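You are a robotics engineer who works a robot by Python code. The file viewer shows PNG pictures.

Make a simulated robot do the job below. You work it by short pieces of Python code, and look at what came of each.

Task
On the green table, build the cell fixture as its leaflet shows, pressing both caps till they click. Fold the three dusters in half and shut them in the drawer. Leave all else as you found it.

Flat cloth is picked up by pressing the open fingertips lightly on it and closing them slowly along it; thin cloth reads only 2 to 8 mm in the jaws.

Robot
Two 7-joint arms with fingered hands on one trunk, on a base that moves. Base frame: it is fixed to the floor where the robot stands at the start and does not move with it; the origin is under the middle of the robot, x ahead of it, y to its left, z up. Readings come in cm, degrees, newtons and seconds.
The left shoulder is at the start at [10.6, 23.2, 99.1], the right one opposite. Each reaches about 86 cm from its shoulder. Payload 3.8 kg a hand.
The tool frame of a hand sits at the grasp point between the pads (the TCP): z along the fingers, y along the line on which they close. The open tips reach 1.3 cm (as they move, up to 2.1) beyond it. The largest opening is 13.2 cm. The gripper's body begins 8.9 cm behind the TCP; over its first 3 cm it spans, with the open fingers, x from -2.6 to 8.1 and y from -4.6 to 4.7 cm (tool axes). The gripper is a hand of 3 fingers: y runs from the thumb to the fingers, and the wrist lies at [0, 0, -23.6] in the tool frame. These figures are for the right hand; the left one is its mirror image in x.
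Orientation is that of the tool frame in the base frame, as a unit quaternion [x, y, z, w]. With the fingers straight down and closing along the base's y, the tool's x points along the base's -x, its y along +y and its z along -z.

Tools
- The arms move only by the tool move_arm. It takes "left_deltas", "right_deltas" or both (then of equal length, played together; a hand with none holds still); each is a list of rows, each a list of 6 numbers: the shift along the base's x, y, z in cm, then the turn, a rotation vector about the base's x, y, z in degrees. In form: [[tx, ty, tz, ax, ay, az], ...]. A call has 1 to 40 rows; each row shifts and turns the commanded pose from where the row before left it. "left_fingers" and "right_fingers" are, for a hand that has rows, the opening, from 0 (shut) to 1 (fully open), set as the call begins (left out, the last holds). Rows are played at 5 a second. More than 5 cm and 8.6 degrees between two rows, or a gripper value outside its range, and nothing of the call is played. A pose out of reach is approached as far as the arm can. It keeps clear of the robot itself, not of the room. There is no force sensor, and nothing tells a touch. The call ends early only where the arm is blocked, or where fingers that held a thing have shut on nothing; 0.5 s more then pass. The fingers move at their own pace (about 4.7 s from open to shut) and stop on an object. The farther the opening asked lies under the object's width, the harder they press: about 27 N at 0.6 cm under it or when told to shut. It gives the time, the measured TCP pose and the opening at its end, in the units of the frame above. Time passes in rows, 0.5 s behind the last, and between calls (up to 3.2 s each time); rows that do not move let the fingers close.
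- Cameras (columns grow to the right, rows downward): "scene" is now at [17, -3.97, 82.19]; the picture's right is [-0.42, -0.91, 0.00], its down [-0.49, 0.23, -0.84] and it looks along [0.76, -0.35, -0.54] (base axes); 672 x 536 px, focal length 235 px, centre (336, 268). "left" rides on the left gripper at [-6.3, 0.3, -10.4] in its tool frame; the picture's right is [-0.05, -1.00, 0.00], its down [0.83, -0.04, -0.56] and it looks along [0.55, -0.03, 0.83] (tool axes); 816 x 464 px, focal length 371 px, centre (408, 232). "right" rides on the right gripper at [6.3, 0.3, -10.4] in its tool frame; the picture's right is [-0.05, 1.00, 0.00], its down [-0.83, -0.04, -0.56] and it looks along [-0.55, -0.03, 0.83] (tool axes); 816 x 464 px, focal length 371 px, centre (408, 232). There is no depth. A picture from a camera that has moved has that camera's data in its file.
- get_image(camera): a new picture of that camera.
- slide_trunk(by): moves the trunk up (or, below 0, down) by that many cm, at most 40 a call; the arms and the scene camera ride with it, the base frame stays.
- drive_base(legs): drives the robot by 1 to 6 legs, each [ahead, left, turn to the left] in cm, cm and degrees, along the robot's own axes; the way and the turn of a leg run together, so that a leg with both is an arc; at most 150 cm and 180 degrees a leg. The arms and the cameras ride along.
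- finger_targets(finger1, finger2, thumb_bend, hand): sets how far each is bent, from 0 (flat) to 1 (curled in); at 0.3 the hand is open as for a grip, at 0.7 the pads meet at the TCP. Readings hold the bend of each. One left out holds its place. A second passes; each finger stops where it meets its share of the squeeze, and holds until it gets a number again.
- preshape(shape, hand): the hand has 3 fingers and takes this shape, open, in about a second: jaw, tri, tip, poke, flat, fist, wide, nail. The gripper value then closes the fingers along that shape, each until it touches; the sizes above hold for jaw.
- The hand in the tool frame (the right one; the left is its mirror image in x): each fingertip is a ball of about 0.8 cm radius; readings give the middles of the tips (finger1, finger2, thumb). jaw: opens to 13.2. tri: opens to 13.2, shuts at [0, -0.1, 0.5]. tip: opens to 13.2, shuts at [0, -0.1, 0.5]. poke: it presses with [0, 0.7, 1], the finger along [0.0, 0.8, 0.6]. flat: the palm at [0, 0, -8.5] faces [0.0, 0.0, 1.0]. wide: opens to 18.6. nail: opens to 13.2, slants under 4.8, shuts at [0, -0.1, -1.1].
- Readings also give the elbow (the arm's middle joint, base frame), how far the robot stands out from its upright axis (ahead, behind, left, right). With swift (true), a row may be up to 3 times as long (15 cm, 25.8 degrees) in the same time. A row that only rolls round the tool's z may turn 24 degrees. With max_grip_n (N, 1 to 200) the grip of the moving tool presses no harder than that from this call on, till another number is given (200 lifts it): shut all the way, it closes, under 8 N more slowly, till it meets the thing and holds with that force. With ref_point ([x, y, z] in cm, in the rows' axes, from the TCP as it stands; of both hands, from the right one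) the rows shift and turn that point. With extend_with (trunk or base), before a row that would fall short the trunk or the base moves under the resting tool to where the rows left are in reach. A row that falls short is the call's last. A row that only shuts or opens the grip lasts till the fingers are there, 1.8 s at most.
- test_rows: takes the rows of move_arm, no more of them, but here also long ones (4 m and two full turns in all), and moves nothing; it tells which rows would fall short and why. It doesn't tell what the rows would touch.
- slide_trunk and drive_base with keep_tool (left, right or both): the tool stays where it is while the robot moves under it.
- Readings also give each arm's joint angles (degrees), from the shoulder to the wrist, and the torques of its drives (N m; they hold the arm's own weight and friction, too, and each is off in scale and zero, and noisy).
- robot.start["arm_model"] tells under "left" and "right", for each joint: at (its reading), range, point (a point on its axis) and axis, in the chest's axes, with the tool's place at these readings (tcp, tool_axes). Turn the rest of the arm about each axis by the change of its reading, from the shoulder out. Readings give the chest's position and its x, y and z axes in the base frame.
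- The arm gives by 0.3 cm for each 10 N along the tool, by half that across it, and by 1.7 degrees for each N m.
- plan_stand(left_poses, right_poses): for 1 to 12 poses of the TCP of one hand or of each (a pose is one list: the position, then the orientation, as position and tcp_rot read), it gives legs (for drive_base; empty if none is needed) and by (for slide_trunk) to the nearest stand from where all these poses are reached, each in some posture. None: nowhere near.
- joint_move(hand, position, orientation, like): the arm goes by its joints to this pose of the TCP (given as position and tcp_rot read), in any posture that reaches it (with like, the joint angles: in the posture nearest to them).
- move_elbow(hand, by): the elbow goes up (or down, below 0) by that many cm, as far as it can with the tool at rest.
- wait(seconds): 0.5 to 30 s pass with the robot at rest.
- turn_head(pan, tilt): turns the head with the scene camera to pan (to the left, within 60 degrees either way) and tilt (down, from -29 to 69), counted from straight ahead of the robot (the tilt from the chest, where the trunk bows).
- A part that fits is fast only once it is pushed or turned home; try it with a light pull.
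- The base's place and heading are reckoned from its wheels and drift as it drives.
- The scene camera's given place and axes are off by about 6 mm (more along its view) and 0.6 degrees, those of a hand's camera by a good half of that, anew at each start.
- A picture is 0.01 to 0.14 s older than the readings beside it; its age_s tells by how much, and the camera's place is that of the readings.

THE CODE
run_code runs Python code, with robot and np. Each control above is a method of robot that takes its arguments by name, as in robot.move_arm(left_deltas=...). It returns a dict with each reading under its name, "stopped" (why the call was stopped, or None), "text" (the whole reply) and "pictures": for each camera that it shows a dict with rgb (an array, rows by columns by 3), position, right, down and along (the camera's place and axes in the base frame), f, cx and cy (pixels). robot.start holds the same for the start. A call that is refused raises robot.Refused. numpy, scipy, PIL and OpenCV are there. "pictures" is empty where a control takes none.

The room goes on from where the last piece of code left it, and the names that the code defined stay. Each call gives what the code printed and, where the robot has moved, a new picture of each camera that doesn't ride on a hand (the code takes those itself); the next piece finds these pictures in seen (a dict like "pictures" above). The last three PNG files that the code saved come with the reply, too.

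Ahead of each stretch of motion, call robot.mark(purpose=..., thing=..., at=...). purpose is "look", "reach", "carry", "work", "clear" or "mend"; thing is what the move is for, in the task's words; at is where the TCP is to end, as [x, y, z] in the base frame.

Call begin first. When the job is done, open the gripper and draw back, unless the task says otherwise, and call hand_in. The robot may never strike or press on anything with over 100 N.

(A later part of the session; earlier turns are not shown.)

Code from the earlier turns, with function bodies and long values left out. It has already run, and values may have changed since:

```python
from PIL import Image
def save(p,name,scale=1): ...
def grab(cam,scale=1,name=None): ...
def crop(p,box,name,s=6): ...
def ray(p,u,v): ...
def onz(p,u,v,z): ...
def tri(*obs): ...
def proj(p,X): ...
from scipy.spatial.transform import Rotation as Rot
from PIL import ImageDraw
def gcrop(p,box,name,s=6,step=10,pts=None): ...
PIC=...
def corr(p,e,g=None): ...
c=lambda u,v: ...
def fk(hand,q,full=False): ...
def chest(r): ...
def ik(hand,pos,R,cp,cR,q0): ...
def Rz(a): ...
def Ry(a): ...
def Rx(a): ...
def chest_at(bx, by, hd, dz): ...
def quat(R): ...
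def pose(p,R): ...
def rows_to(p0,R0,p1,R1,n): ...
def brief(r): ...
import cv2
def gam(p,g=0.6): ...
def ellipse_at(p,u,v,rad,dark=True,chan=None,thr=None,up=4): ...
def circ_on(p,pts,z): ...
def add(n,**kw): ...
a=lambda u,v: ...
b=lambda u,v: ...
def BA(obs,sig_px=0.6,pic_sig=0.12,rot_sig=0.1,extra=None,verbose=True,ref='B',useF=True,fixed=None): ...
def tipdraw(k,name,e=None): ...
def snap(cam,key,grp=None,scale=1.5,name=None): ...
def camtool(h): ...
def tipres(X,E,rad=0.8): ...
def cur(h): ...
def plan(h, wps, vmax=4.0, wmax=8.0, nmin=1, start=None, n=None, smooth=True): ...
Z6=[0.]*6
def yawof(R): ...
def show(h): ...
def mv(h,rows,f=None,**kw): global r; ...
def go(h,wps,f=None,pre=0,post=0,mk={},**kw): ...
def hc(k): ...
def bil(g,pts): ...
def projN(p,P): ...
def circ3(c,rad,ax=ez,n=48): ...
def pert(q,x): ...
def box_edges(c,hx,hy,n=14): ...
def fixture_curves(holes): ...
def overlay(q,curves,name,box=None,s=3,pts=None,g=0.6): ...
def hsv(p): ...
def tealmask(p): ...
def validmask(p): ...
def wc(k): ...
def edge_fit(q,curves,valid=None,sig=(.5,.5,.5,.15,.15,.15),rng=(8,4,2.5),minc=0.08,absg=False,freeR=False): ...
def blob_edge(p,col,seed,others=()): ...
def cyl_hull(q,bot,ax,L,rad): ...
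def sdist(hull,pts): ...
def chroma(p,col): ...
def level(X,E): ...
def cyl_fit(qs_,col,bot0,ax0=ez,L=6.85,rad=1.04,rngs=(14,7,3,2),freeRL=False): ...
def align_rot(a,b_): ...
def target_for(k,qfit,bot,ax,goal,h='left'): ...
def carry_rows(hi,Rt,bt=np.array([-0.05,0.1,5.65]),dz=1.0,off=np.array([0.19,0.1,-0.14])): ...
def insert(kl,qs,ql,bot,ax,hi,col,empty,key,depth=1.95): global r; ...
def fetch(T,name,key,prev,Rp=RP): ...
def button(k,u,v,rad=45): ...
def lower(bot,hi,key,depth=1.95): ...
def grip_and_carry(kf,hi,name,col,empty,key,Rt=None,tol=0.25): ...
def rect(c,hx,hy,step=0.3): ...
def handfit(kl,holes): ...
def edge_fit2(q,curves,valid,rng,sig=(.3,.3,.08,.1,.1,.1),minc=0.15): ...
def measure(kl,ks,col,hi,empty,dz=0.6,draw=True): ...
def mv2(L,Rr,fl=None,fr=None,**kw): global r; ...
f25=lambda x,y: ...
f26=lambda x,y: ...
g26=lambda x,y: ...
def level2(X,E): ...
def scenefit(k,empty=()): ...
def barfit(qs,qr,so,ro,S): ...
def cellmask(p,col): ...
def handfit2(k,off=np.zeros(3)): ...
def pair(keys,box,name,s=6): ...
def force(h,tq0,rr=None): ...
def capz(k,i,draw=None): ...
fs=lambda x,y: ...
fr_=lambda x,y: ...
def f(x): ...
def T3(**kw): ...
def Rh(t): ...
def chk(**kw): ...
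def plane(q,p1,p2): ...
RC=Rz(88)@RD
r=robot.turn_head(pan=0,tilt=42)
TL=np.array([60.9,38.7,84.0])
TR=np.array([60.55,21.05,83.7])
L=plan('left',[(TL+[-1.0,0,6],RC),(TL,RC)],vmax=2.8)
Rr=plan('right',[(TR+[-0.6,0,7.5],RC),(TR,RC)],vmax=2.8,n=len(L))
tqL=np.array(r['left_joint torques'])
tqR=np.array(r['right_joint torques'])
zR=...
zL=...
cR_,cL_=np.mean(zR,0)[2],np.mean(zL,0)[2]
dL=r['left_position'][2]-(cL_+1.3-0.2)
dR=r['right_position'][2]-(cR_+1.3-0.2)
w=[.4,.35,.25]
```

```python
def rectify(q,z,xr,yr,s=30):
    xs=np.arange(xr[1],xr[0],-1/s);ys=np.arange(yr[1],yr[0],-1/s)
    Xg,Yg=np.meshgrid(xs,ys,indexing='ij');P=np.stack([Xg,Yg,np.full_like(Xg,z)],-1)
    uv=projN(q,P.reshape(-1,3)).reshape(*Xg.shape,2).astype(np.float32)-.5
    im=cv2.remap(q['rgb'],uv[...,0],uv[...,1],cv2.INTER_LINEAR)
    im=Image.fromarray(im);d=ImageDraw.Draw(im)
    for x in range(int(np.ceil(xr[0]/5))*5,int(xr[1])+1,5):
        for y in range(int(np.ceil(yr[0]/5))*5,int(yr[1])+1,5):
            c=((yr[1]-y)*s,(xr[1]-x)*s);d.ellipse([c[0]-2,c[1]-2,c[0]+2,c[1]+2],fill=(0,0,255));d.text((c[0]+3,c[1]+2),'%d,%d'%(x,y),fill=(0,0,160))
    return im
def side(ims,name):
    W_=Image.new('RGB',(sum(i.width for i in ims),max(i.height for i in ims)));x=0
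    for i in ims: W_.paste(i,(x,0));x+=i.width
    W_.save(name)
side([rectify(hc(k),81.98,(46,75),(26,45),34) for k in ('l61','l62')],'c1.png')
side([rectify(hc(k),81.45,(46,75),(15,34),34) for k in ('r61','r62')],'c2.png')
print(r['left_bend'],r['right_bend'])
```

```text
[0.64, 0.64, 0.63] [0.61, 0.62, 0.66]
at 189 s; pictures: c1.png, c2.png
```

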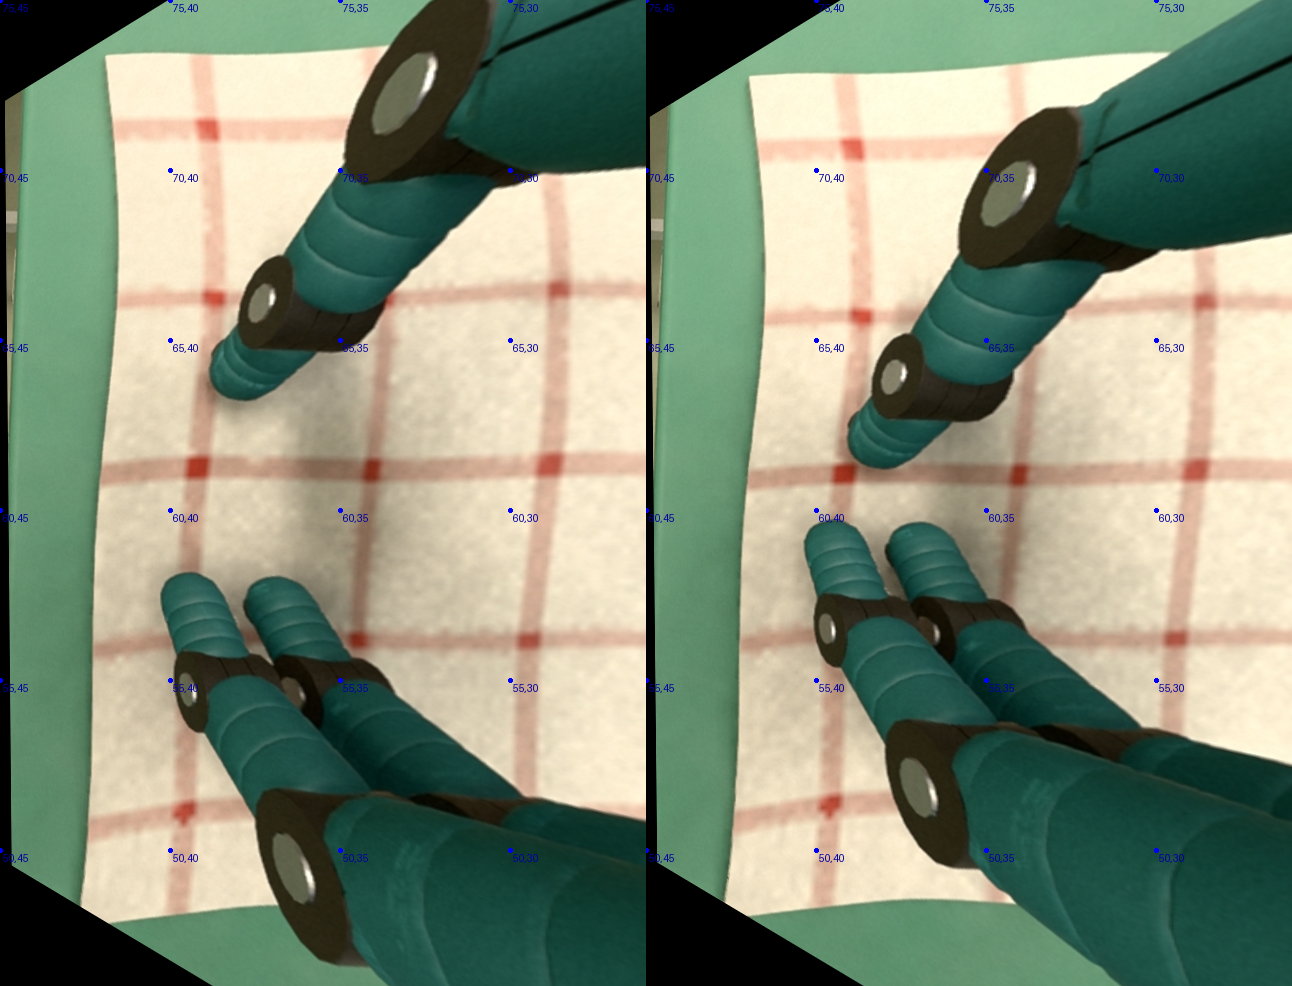

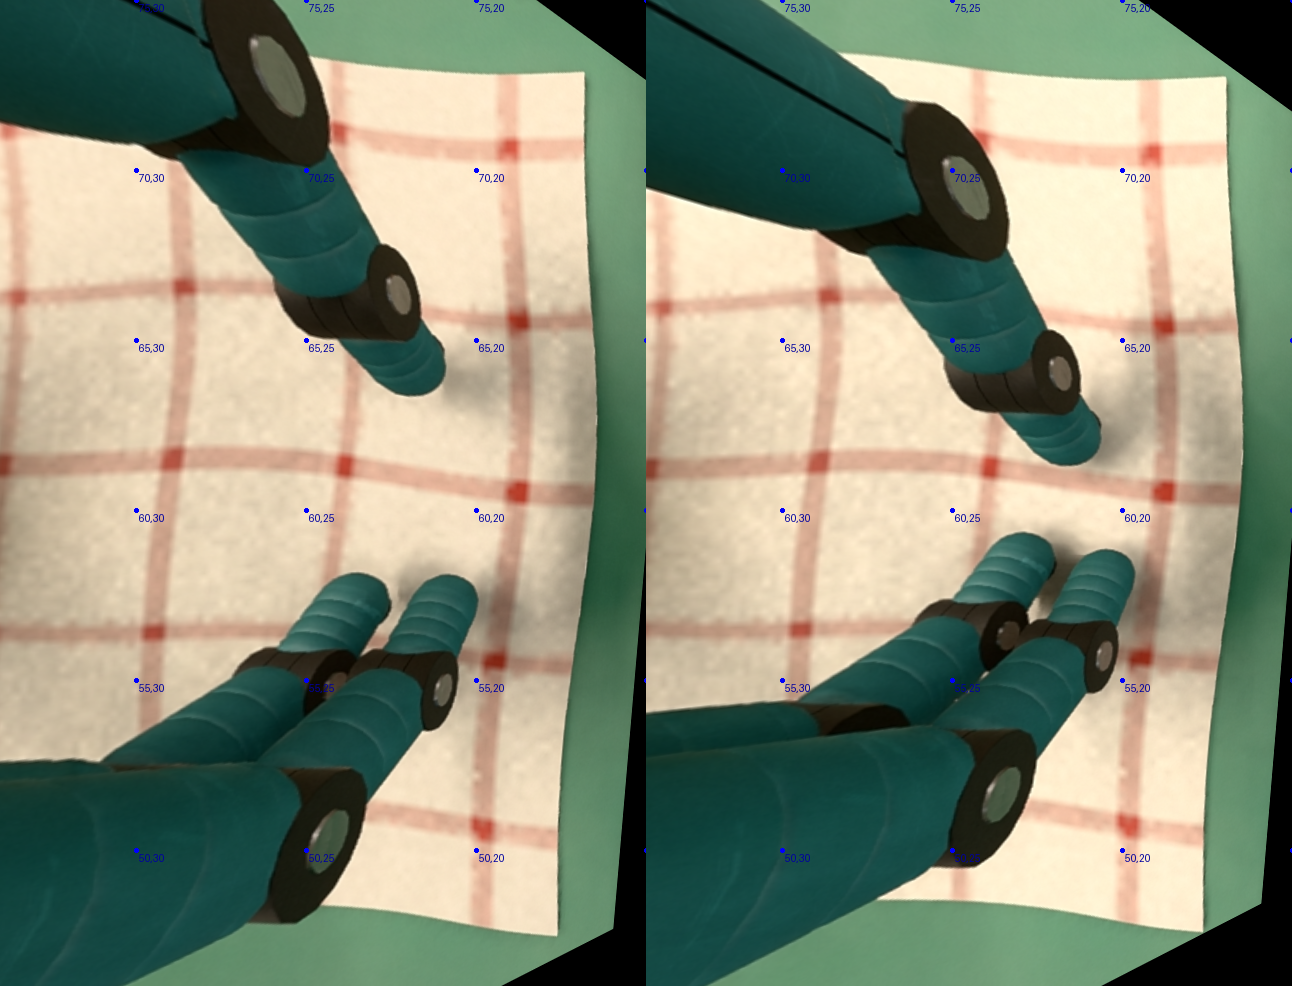

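```python
import inspect
print(r['text'])
p=robot.get_image(camera='left'); q=robot.get_image(camera='right')
from PIL import Image
A=p['pictures']['left']['rgb']; B=q['pictures']['right']['rgb']
Image.fromarray(np.vstack([A,B])).save('now.png')
```

```text
time_s: 188.7
left_position: [60.74, 38.69, 83.58]
left_tcp_rot: [-0.694, 0.72, 0.004, -0.003]
left_grip_width: 2.57
left_shape: jaw
left_bend: [0.64, 0.64, 0.63]
left_fingertips: [[-1.12, 1.8, 0.41], [1.19, 1.78, 0.39], [-0.03, -1.67, 0.2]]
left_joint angles: [84.2, 36.1, -71.4, 73.7, -99.4, 83.9, 53.2]
left_joint torques: [11.42, 3.42, 4.94, 1.26, -0.01, 0.01, 0.01]
left_elbow: [41.8, 61.3, 111.09]
right_position: [60.43, 21.13, 82.87]
right_tcp_rot: [-0.695, 0.719, 0.002, -0.002]
right_grip_width: 1.95
right_shape: jaw
right_bend: [0.61, 0.62, 0.66]
right_fingertips: [[1.16, 2.43, 0.52], [-1.19, 1.98, 0.62], [-0.07, -1.54, 0.41]]
right_joint angles: [83.5, 33.3, -70.2, 71.9, 78.7, -84.2, -123.8]
right_joint torques: [16.81, 5.13, 5.52, 0.72, -0.56, 0.57, -0.02]
right_elbow: [41.01, -1.1, 110.21]
left joints allow a turn about the tool's z of: [220.0, -120.0]
right joints allow a turn about the tool's z of: [320.0, -40.0]
trunk travel left (down, up): [-46.2, 1.9]
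robot x, y, heading: [6.5, 30.02, -0.9]
stands out: [60.0, 28.0, 39.0, 37.0]
chest position: [6.32, 29.94, 116.7]
chest axes: [[0.9771, -0.015, -0.2121], [0.0153, 0.9999, 0.0001], [0.2121, -0.0033, 0.9773]]
head pan, tilt: [-0.1, 42.1]
stopped in row 8 (right hand): the held thing left the tool; the commanded pose is now the measured one
at 189 s; pictures: now.png
```

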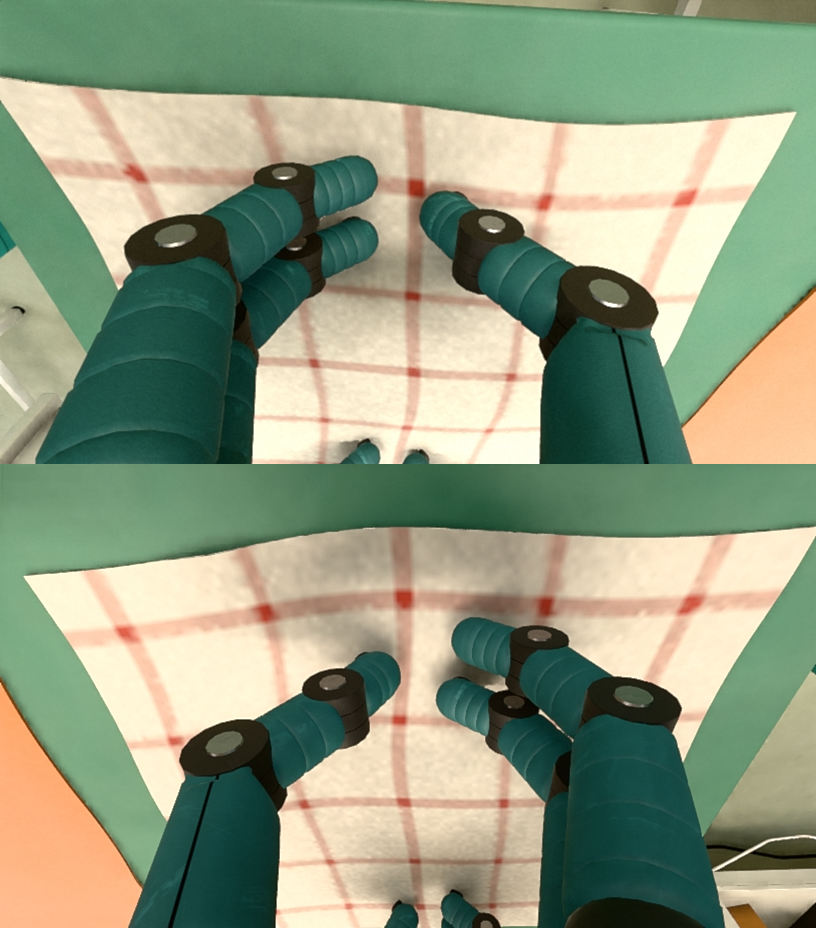

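```python
print('force L',force('left',tqL).round(1),'R',force('right',tqR).round(1))
def toolpt(u,v,x):
    o=np.array([6.3,0.3,-10.4]);R_=np.array([-0.05,1,0]);D_=np.array([-0.83,-0.04,-0.56]);A_=np.array([-0.55,-0.03,0.83])
    d=A_+R_*(u-408)/371+D_*(v-232)/371
    return o+d*(x-o[0])/d[0]
for nm,(u,v,x) in dict(th_mid=(225,744-464,1.1),th_dist=(334,684-464,0.9),th_tip=(376,676-464,0),f1_mid=(634,700-464,2.3),f1_dist=(540,635-464,2.1),f1_tip=(478,641-464,1.2)).items():
    print(nm,toolpt(u,v,x).round(2))
print([ (k,PIC[k]['cam'],PIC[k]['rd'].get(PIC[k]['cam']+'_grip_width')) for k in PIC if PIC[k]['cam']!='scene'])
Image.fromarray(B[130:330,280:620]).resize((1360,800),Image.LANCZOS).save('zr.png')
Image.fromarray(A[120:320,240:580]).resize((1360,800),Image.LANCZOS).save('zl.png')
```

```text
force L [-0.5  0.1 -0.1] R [ 2.2 -0.3 -2.3]
th_mid [ 1.1  -4.04 -4.17]
th_dist [ 0.9  -2.1  -1.48]
th_tip [ 0.   -1.13  0.42]
f1_mid [ 2.3   4.23 -4.81]
f1_dist [ 2.1   3.54 -1.42]
f1_tip [1.2  2.22 0.27]
Traceback (most recent call last):
  File "code91", line 8, in <module>
    print([ (k,PIC[k]['cam'],PIC[k]['rd'].get(PIC[k]['cam']+'_grip_width')) for k in PIC if PIC[k]['cam']!='scene'])
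                             ~~~~~~^^^^^^
KeyError: 'rd'
at 189 s; pictures: none, as the robot has not moved
```

```python
print([ (k,PIC[k].get('cam'),PIC[k].get('rd',{}).get(str(PIC[k].get('cam'))+'_grip_width')) for k in PIC if PIC[k].get('cam')!='scene'])
Image.fromarray(B[130:330,280:620]).resize((1360,800),Image.LANCZOS).save('zr.png')
Image.fromarray(A[120:320,240:580]).resize((1360,800),Image.LANCZOS).save('zl.png')
Image.fromarray(np.vstack([A[400:464,320:500],B[400:464,340:520]])).resize((1440,1024),Image.LANCZOS).save('zo.png')
```

```text
[('r1', 'right', None), ('l1', 'left', None), ('l2', 'left', None), ('r2', 'right', None), ('l3', 'left', 13.18), ('r3', 'right', 13.18), ('l4', 'left', 4.33), ('l5', 'left', 1.29), ('l6', 'left', 1.17), ('l7', 'left', 1.17), ('l8', 'left', 1.17), ('l9', 'left', 1.21), ('l10', 'left', 4.17), ('l11', 'left', 1.36), ('l12', 'left', 1.13), ('l13', 'left', 1.13), ('l13b', 'left', 1.13), ('l14', 'left', 4.21), ('l15', 'left', 1.09), ('l16', 'left', 1.05), ('l17', 'left', 4.21), ('l18', 'left', 1.21), ('l19', 'left', 1.21), ('l20', 'left', 4.21), ('l21', 'left', 1.29), ('l22', 'left', 1.29), ('l23', 'left', 4.21), ('l24', 'left', 1.01), ('l25', 'left', 1.01), ('r25', 'right', 13.18), ('l26', 'left', 3.86), ('r26', 'right', 4.37), ('l27', 'left', 3.86), ('r27', 'right', 4.37), ('l28', 'left', 1.25), ('r28', 'right', 1.52), ('r29', 'right', 1.48), ('r30', 'right', 1.48), ('r31', 'right', 3.9), ('l32', 'left', 1.13), ('r32', 'right', 3.9), ('l33', 'left', 1.13), ('r33', 'right', 1.21), ('l34', 'left', 1.25), ('l35', 'left', 1.29), ('l36', 'left', 1.48), ('l38', 'left', 0.0), ('l39', 'left', 0.0), ('r43', 'right', 1.25), ('r44', 'right', 1.25), ('r45', 'right', 1.6), ('r50', 'right', 4.25), ('l50', 'left', 5.23), ('r51', 'right', 4.25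), ('r52', 'right', 4.25), ('r53', 'right', 4.25), ('r54', 'right', 0.16), ('r55', 'right', 0.04), ('r57', 'right', 4.76), ('r60', 'right', 5.58), ('l60', 'left', 5.42), ('r61', 'right', 4.45), ('l61', 'left', 4.49), ('r62', 'right', 1.95), ('l62', 'left', 2.57)]
at 189 s; pictures: zr.png, zl.png, zo.png
```

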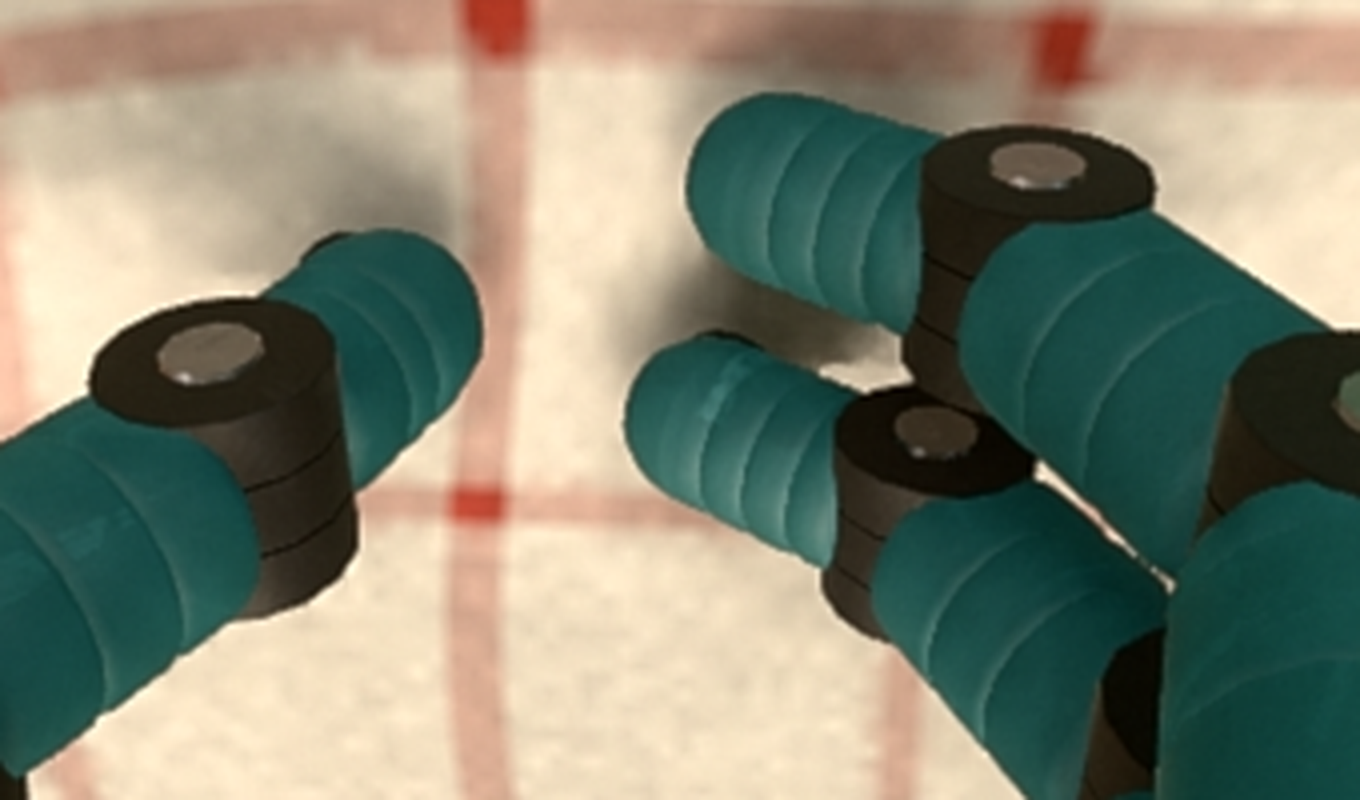

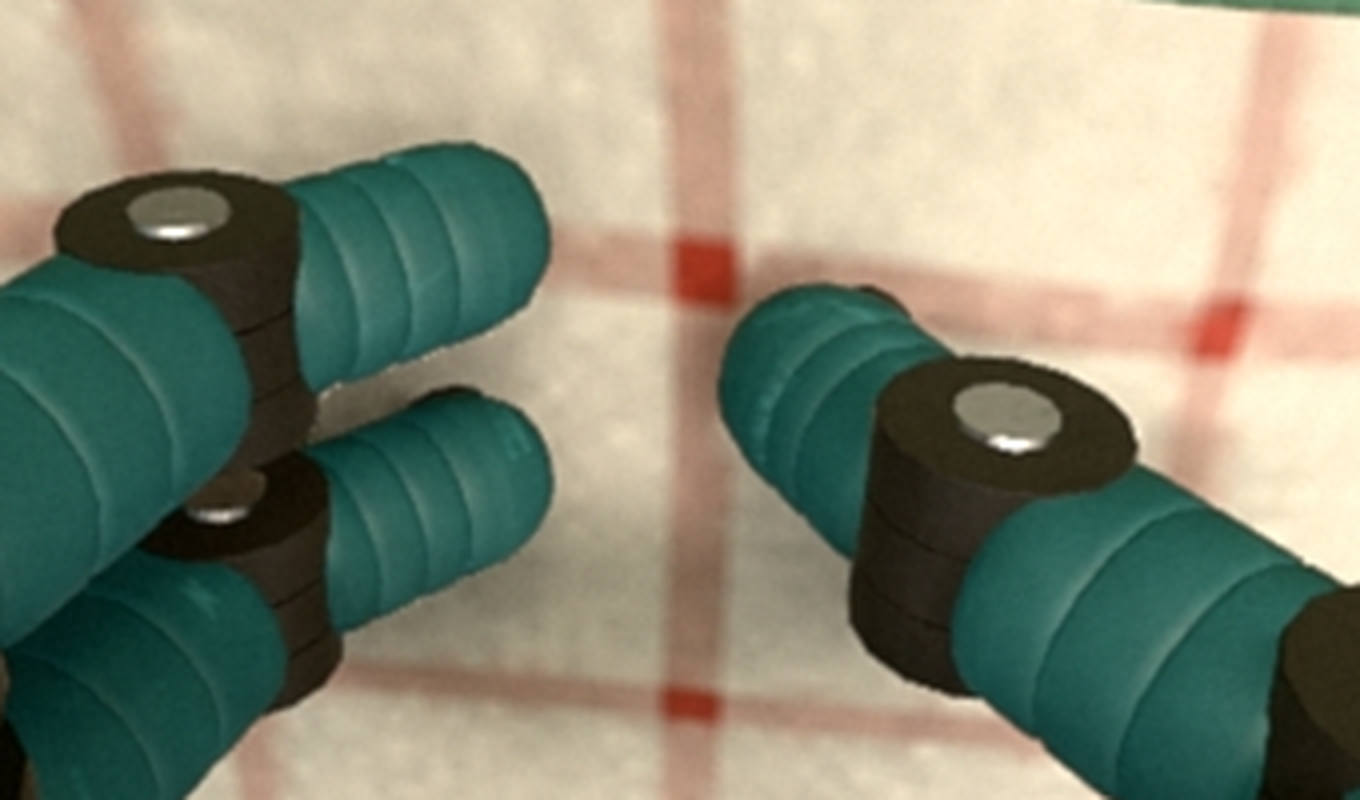

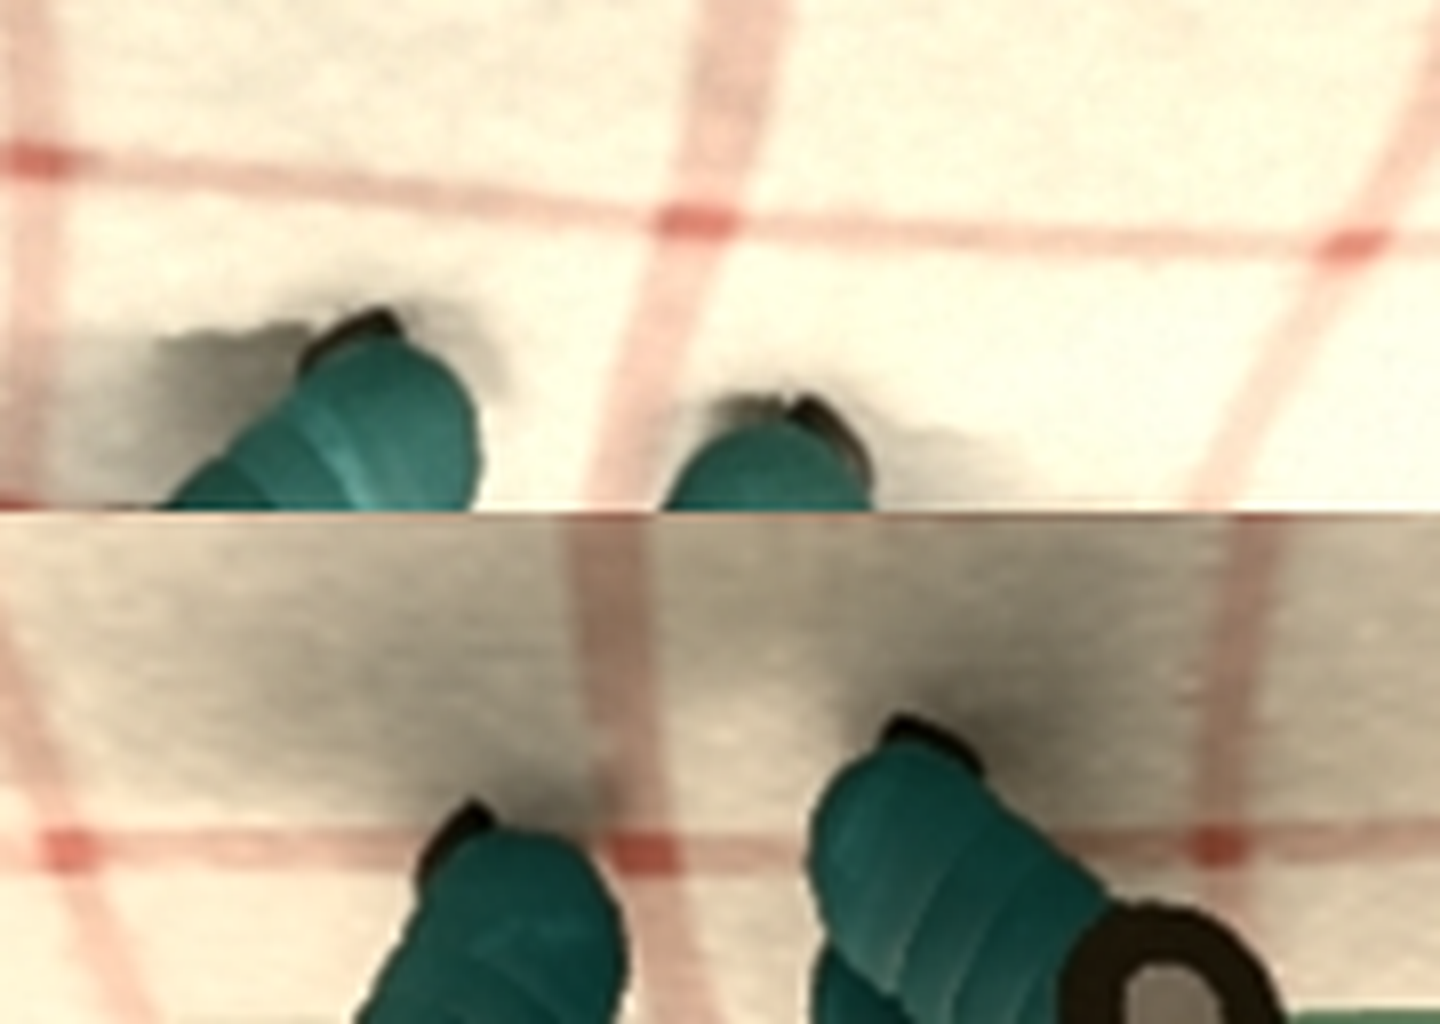

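```python
Image.fromarray(np.vstack([PIC['r25']['rgb'],PIC['r60']['rgb'],PIC['r55']['rgb']])).save('old.png')
for k in ['r25','r60','r61','r62','r55','r57','r54']:
    print(k,PIC[k]['rd'].get('right_grip_width'),PIC[k]['rd'].get('right_fingertips'),PIC[k]['rd'].get('right_bend'))
for k in ['l60','l61','l62']:
    print(k,PIC[k]['rd'].get('left_grip_width'),PIC[k]['rd'].get('left_fingertips'),PIC[k]['rd'].get('left_bend'))
Image.fromarray(np.vstack([np.hstack([PIC['r61']['rgb'],PIC['l61']['rgb']]),np.hstack([PIC['r62']['rgb'],PIC['l62']['rgb']])])).save('old2.png')
```

```text
r25 13.18 [[1.22, 7.38, 0.45], [-1.19, 7.37, 0.47], [0.06, -7.51, 0.46]] [0.3, 0.3, 0.3]
r60 5.58 [[1.2, 3.58, 0.5], [-1.17, 3.64, 0.45], [-0.03, -3.69, 0.41]] [0.54, 0.53, 0.53]
r61 4.45 [[1.12, 2.95, 0.51], [-1.28, 2.9, 0.48], [0.0, -3.22, 0.41]] [0.57, 0.56, 0.56]
r62 1.95 [[1.16, 2.43, 0.52], [-1.19, 1.98, 0.62], [-0.07, -1.54, 0.41]] [0.61, 0.62, 0.66]
r55 0.04 [[1.15, 0.19, 0.37], [-1.24, 0.21, 0.26], [0.05, -0.5, 0.07]] [0.73, 0.73, 0.71]
r57 4.76 [[1.2, 3.21, 0.49], [-1.22, 3.24, 0.5], [-0.07, -3.29, 0.4]] [0.56, 0.55, 0.56]
r54 0.16 [[1.17, 0.49, 0.41], [-1.2, 0.5, 0.36], [0.05, -0.5, 0.07]] [0.72, 0.72, 0.7]
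l60 5.42 [[-1.16, 3.61, 0.46], [1.15, 3.47, 0.48], [-0.04, -3.62, 0.36]] [0.53, 0.53, 0.54]
l61 4.49 [[-1.13, 3.09, 0.43], [1.16, 3.14, 0.47], [0.04, -3.17, 0.39]] [0.56, 0.56, 0.57]
l62 2.57 [[-1.12, 1.8, 0.41], [1.19, 1.78, 0.39], [-0.03, -1.67, 0.2]] [0.64, 0.64, 0.63]
at 189 s; pictures: old.png, old2.png
```

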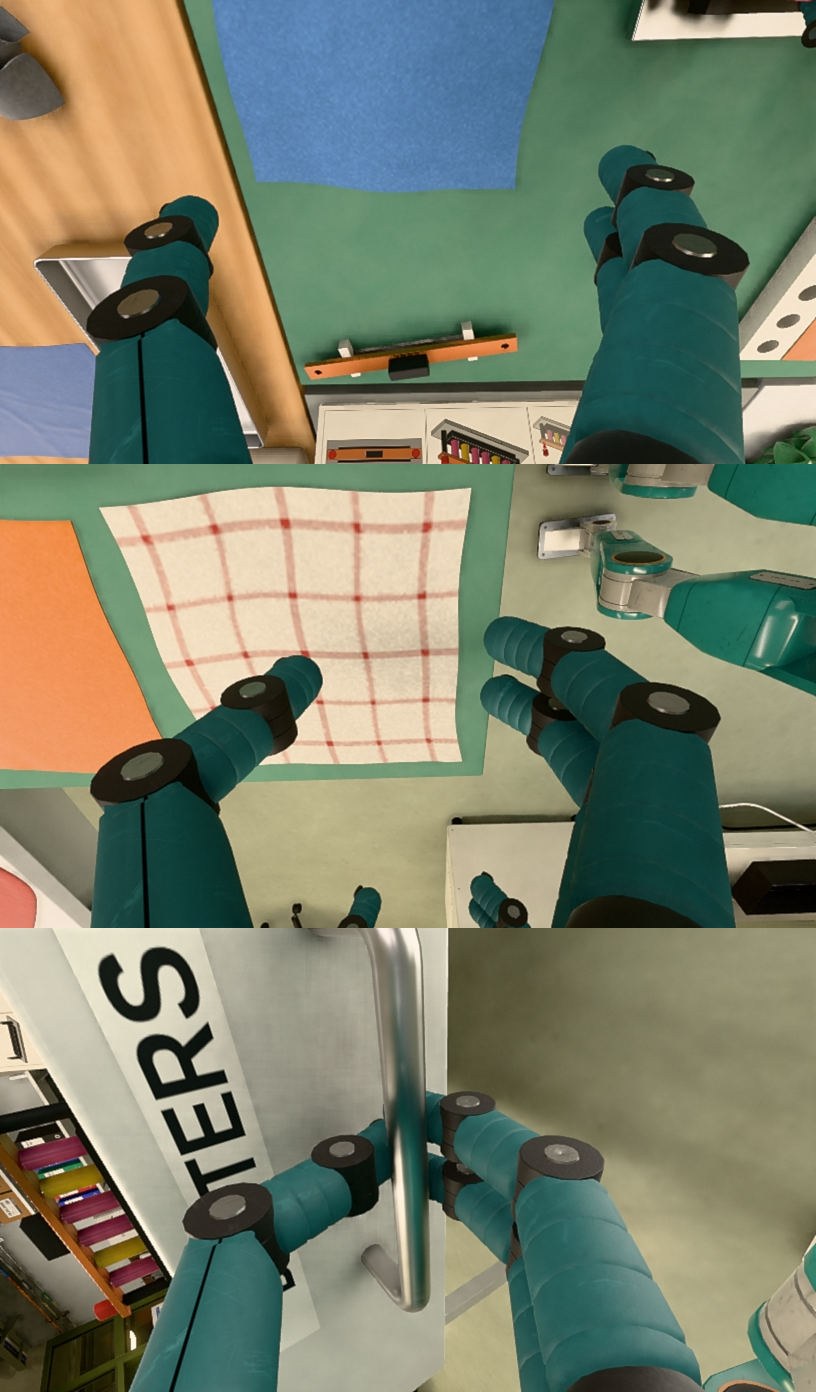

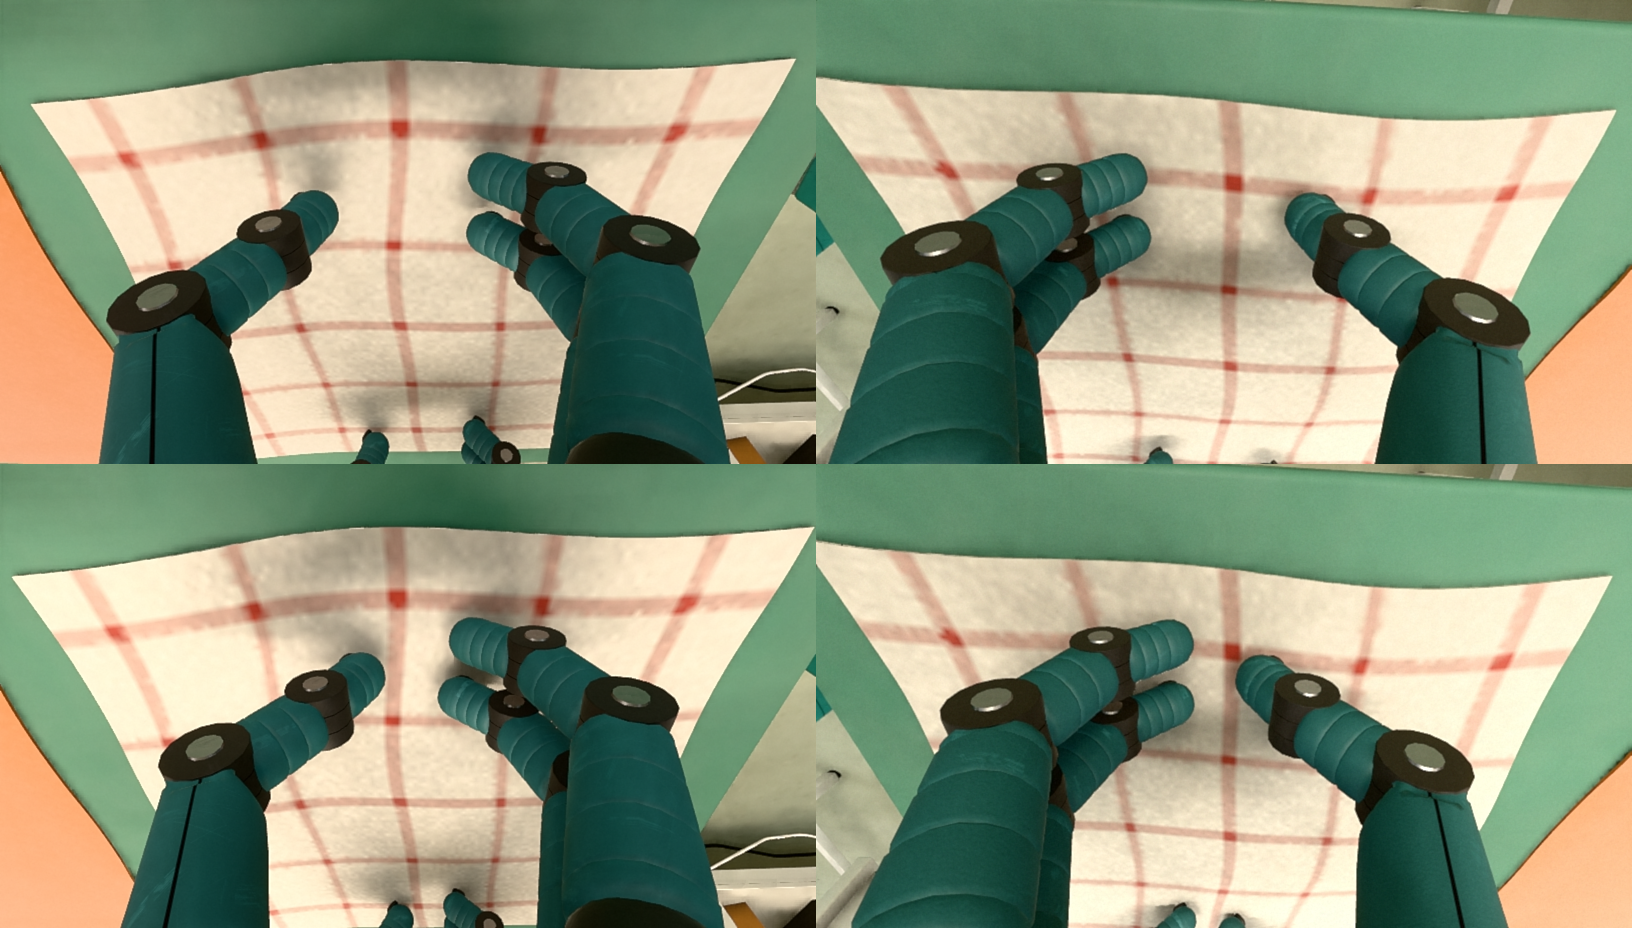

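```python
robot.mark(purpose='mend',thing='checked duster',at=[60.5,21.1,82.45])
pl,Rl=cur('left');pr,Rr_=cur('right')
def rot_to(R,Rt): return np.degrees(Rot.from_matrix(Rt@R.T).as_rotvec())
L=[[0,0,0.5]+list(rot_to(Rl,RC)/2),[0,0,0.4]+list(rot_to(Rl,RC)/2)]
Rw=[[0,0,0.5]+list(rot_to(Rr_,RC)/2),[0,0,0.4]+list(rot_to(Rr_,RC)/2)]
L=[list(map(float,x)) for x in L];Rw=[list(map(float,x)) for x in Rw]
mv2(L+[Z6]*13,Rw+[Z6]*13,0.9,0.9,max_grip_n=200)
print(r['left_grip_width'],r['right_grip_width'],r['left_fingertips'],r['right_fingertips'])
tqL=np.array(r['left_joint torques']);tqR=np.array(r['right_joint torques']);print(tqL,tqR)
snap('left','l63',scale=0);snap('right','r63',scale=0)
Image.fromarray(np.vstack([PIC['l63']['rgb'],PIC['r63']['rgb']])).save('now.png')
```

```text
left t 192.5 stop None [60.77 38.7  84.41] yaw 87.9 zaxis [ 0.  0. -1.] w 11.82 q [84.7, 36.8, -71.1, 74.9, -99.4, 84.2, 53.9]
right t 192.5 stop None [60.51 21.11 83.57] yaw 87.9 zaxis [-0. -0. -1.] w 11.93 q [84.0, 33.7, -69.9, 72.6, 78.8, -84.8, -123.4]
11.82 11.93 [[-1.19, 6.68, 0.5], [1.23, 6.73, 0.45], [0.07, -6.77, 0.39]] [[1.21, 6.75, 0.55], [-1.21, 6.78, 0.71], [-0.02, -6.72, 0.38]]
[11.76  3.31  4.86  0.78  0.1   0.07 -0.04] [18.    4.82  6.19  1.34 -0.01 -0.01 -0.04]
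at 193 s; pictures: scene, now.png
```

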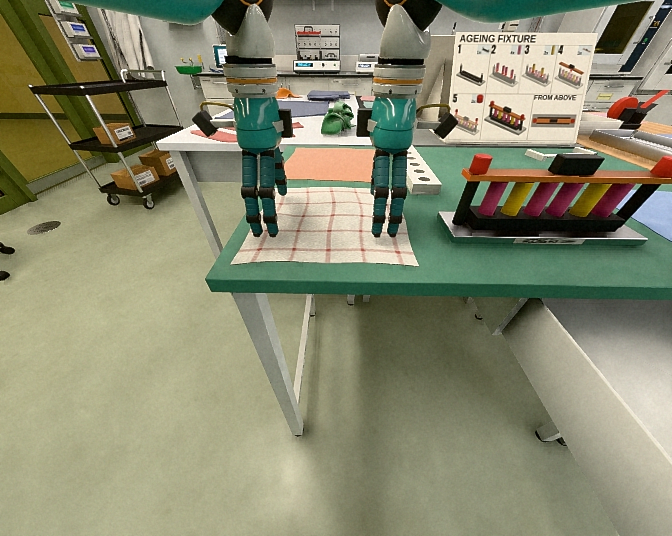

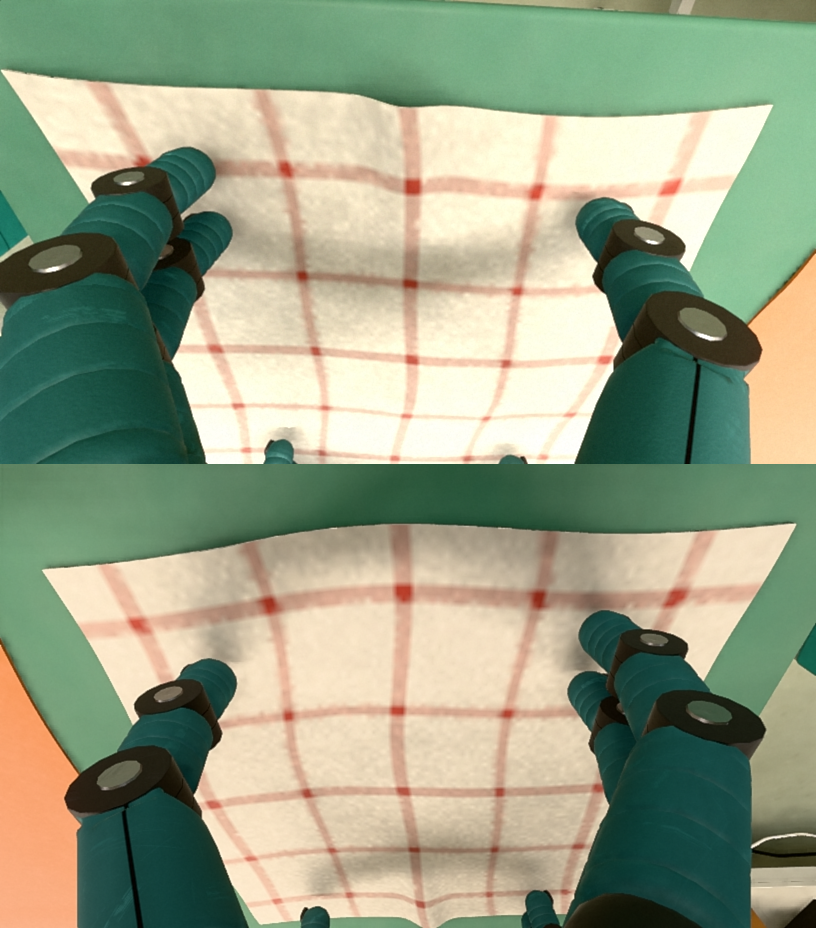

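```python
robot.mark(purpose='reach',thing='checked duster',at=[60.5,21.1,82.5])
mv2([[0,0,-0.7,0,0,0],[0,0,-0.45,0,0,0]],[[0,0,-0.7,0,0,0],[0,0,-0.42,0,0,0]])
print('force L',force('left',tqL).round(1),'R',force('right',tqR).round(1))
print(r['left_joint torques'],r['right_joint torques'])
print(r['left_grip_width'],r['right_grip_width'],r['left_fingertips'],r['right_fingertips'])
snap('left','l64',scale=0);snap('right','r64',scale=0)
Image.fromarray(np.vstack([PIC['l64']['rgb'],PIC['r64']['rgb']])).save('now.png')
Image.fromarray(np.vstack([PIC['l64']['rgb'][400:464,240:560],PIC['r64']['rgb'][400:464,270:590]])).resize((1600,640),Image.LANCZOS).save('zo.png')
```

```text
left t 193.2 stop None [60.82 38.72 83.54] yaw 88.1 zaxis [ 0.  0. -1.] w 11.82 q [84.0, 36.3, -71.4, 74.1, -99.9, 83.4, 53.5]
right t 193.2 stop None [60.47 21.13 82.71] yaw 87.9 zaxis [ 0.  0. -1.] w 11.93 q [83.2, 33.1, -70.2, 71.8, 78.2, -83.9, -123.8]
force L [ 0.3 -0.9 -4. ] R [ 0.   1.1 -4.8]
[10.14, 2.3, 3.73, 0.53, 0.19, 0.01, -0.02] [15.74, 3.68, 5.13, 1.15, 0.14, 0.05, -0.06]
11.82 11.93 [[-1.18, 6.79, 0.52], [1.23, 6.73, 0.45], [0.07, -6.77, 0.39]] [[1.21, 6.75, 0.55], [-1.21, 6.78, 0.71], [-0.02, -6.72, 0.38]]
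at 193 s; pictures: scene, now.png, zo.png
```

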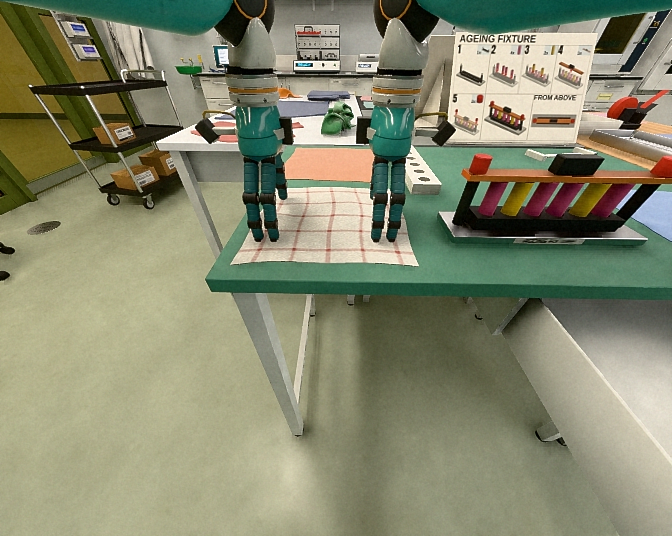

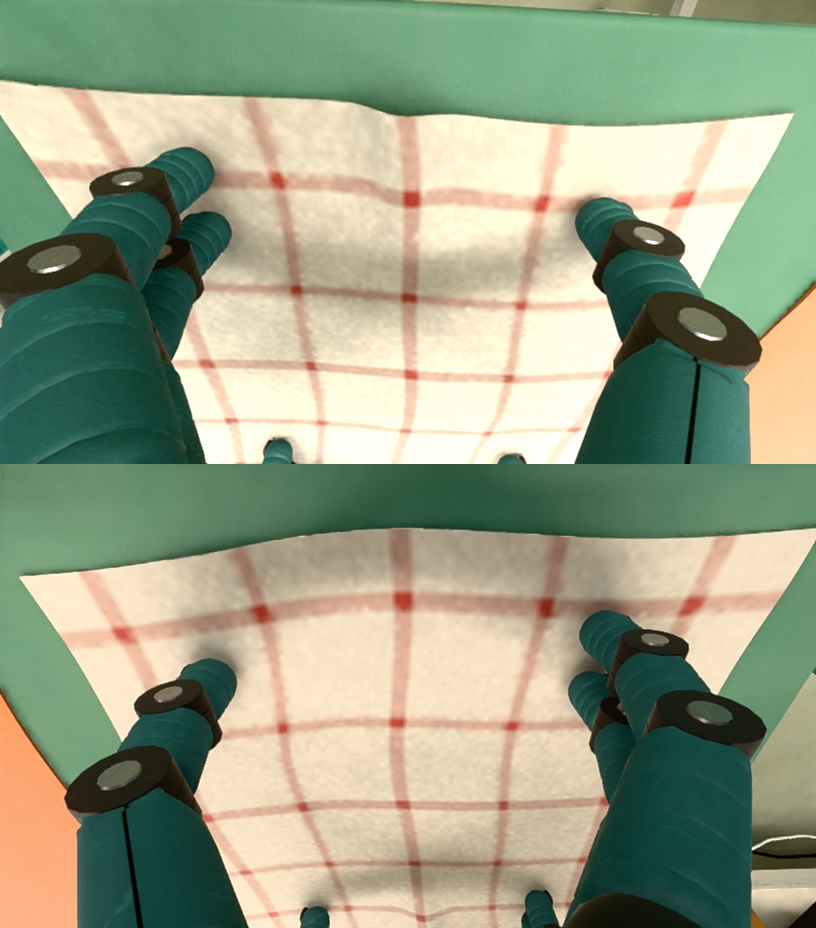

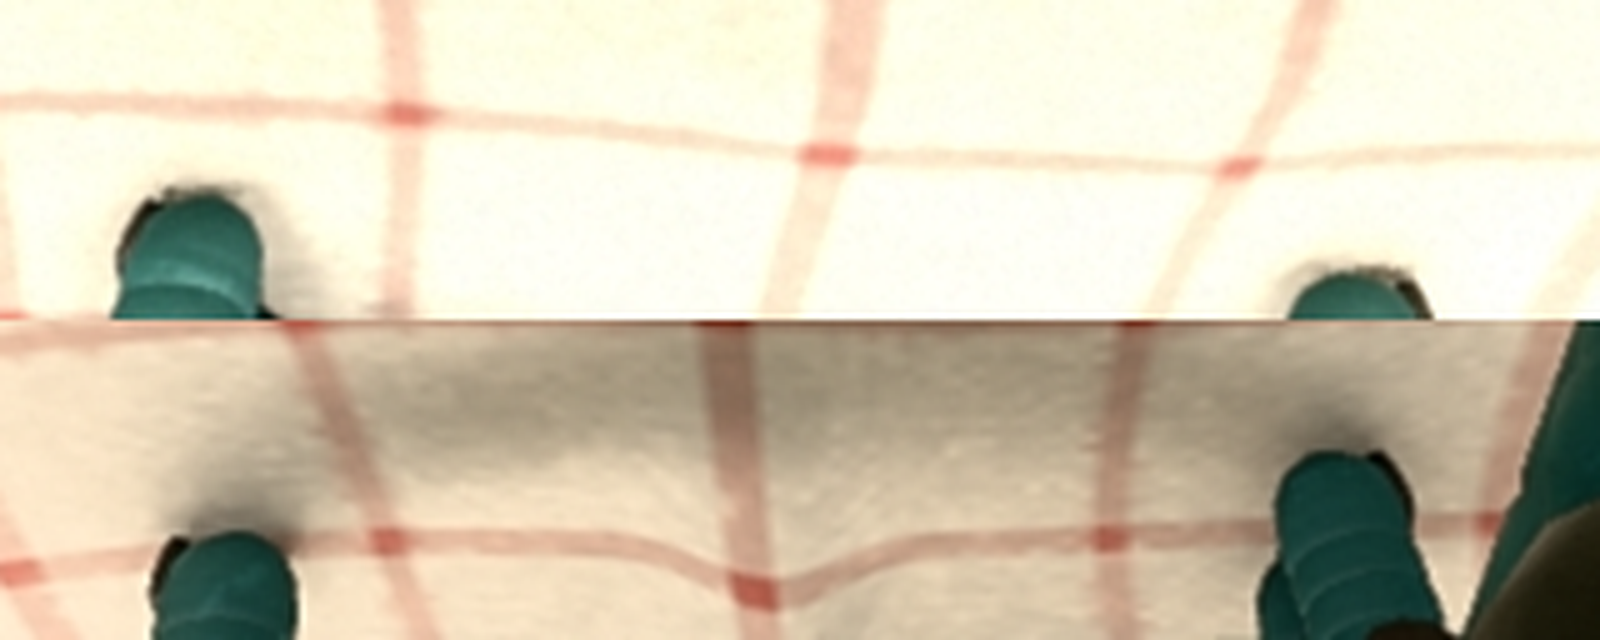

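```python
robot.mark(purpose='work',thing='checked duster',at=[60.5,21.1,82.6])
mv2([[0,0,-0.08,0,0,0]]+[Z6]*7,[[0,0,-0.15,0,0,0]]+[Z6]*7,0.4,0.4)
print('force L',force('left',tqL).round(1),'R',force('right',tqR).round(1))
print(r['left_joint torques'],r['right_joint torques'])
print(r['left_grip_width'],r['right_grip_width'],r['left_fingertips'],r['right_fingertips'])
snap('left','l65',scale=0);snap('right','r65',scale=0)
Image.fromarray(np.vstack([PIC['l65']['rgb'],PIC['r65']['rgb']])).save('now.png')
```

```text
left t 195.2 stop None [60.83 38.67 83.58] yaw 88.1 zaxis [-0.  0. -1.] w 7.37 q [84.2, 36.1, -71.4, 73.8, -99.8, 83.5, 53.4]
right t 195.2 stop None [60.53 21.21 82.71] yaw 87.9 zaxis [-0.  0. -1.] w 7.49 q [83.3, 32.9, -70.1, 71.3, 78.4, -84.0, -124.1]
force L [-1.5  0.7 -5. ] R [-1.  -0.3 -8. ]
[8.73, 2.97, 2.8, 1.1, 0.17, 0.12, -0.03] [13.76, 3.98, 3.31, 1.14, 0.04, -0.14, -0.06]
7.37 7.49 [[-1.15, 4.86, 0.5], [1.21, 5.33, 0.48], [0.04, -4.05, 0.47]] [[1.16, 5.27, 0.49], [-1.24, 5.11, 0.52], [-0.02, -4.11, 0.44]]
at 195 s; pictures: scene, now.png
```

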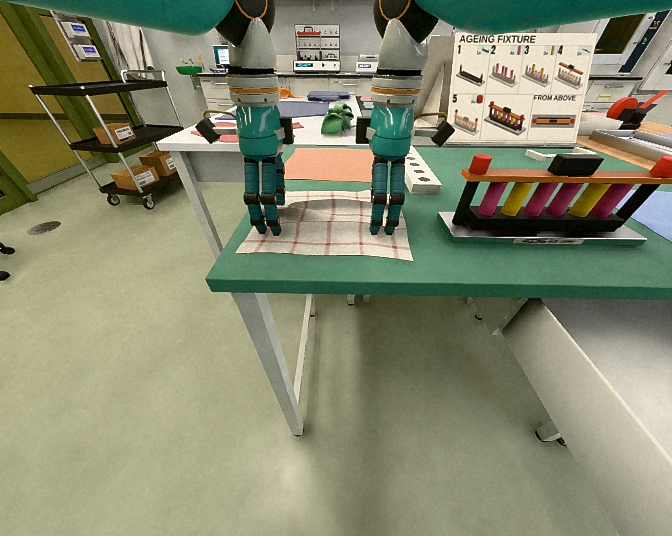

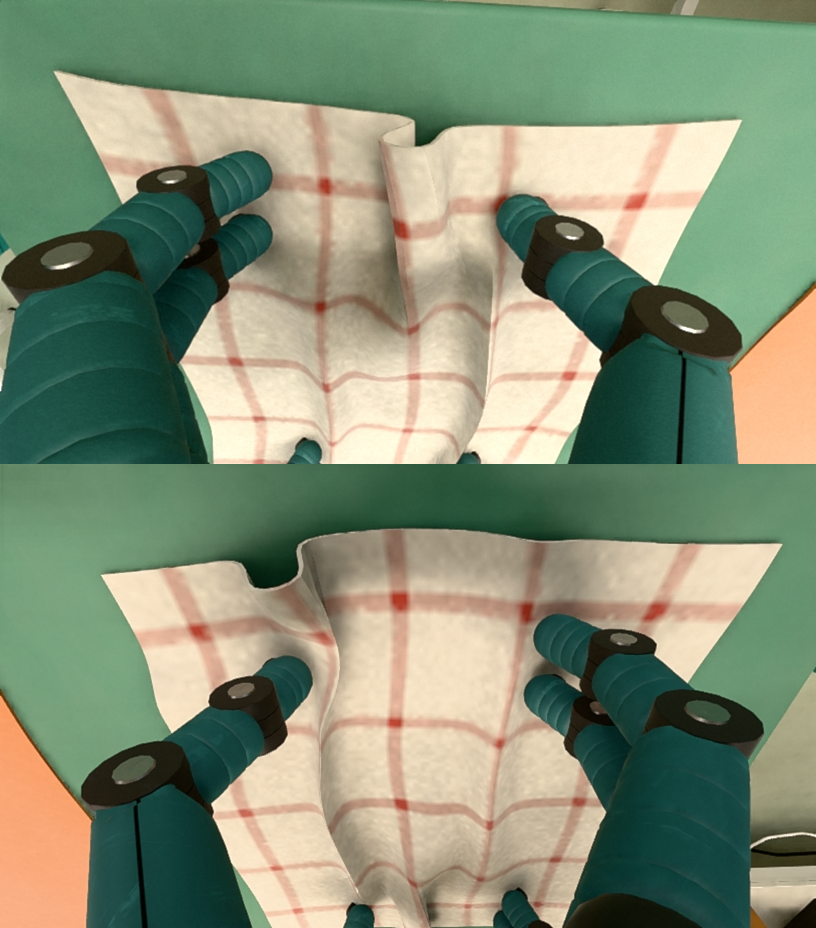

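```python
mv2([Z6]*7,[Z6]*7,0.15,0.15)
print('force L',force('left',tqL).round(1),'R',force('right',tqR).round(1))
print(r['left_grip_width'],r['right_grip_width'],r['left_fingertips'],r['right_fingertips'])
snap('left','l66',scale=0);snap('right','r66',scale=0)
Image.fromarray(np.vstack([PIC['l66']['rgb'],PIC['r66']['rgb']])).save('now.png')
```

```text
left t 197.5 stop None [60.78 38.72 83.48] yaw 88.1 zaxis [ 0.  0. -1.] w 1.13 q [84.0, 36.2, -71.5, 74.1, -99.9, 83.4, 53.5]
right t 197.5 stop None [60.49 21.2  82.69] yaw 87.9 zaxis [-0.  0. -1.] w 1.09 q [83.2, 33.0, -70.2, 71.7, 78.2, -83.9, -123.9]
force L [-0.8  0.1 -3.2] R [-0.1 -0.9 -7. ]
1.13 1.09 [[-1.14, 1.37, 0.31], [1.21, 1.56, 0.35], [-0.01, -0.55, 0.21]] [[1.18, 1.54, 0.43], [-1.12, 1.62, 0.49], [0.01, -0.57, 0.24]]
at 197 s; pictures: scene, now.png
```

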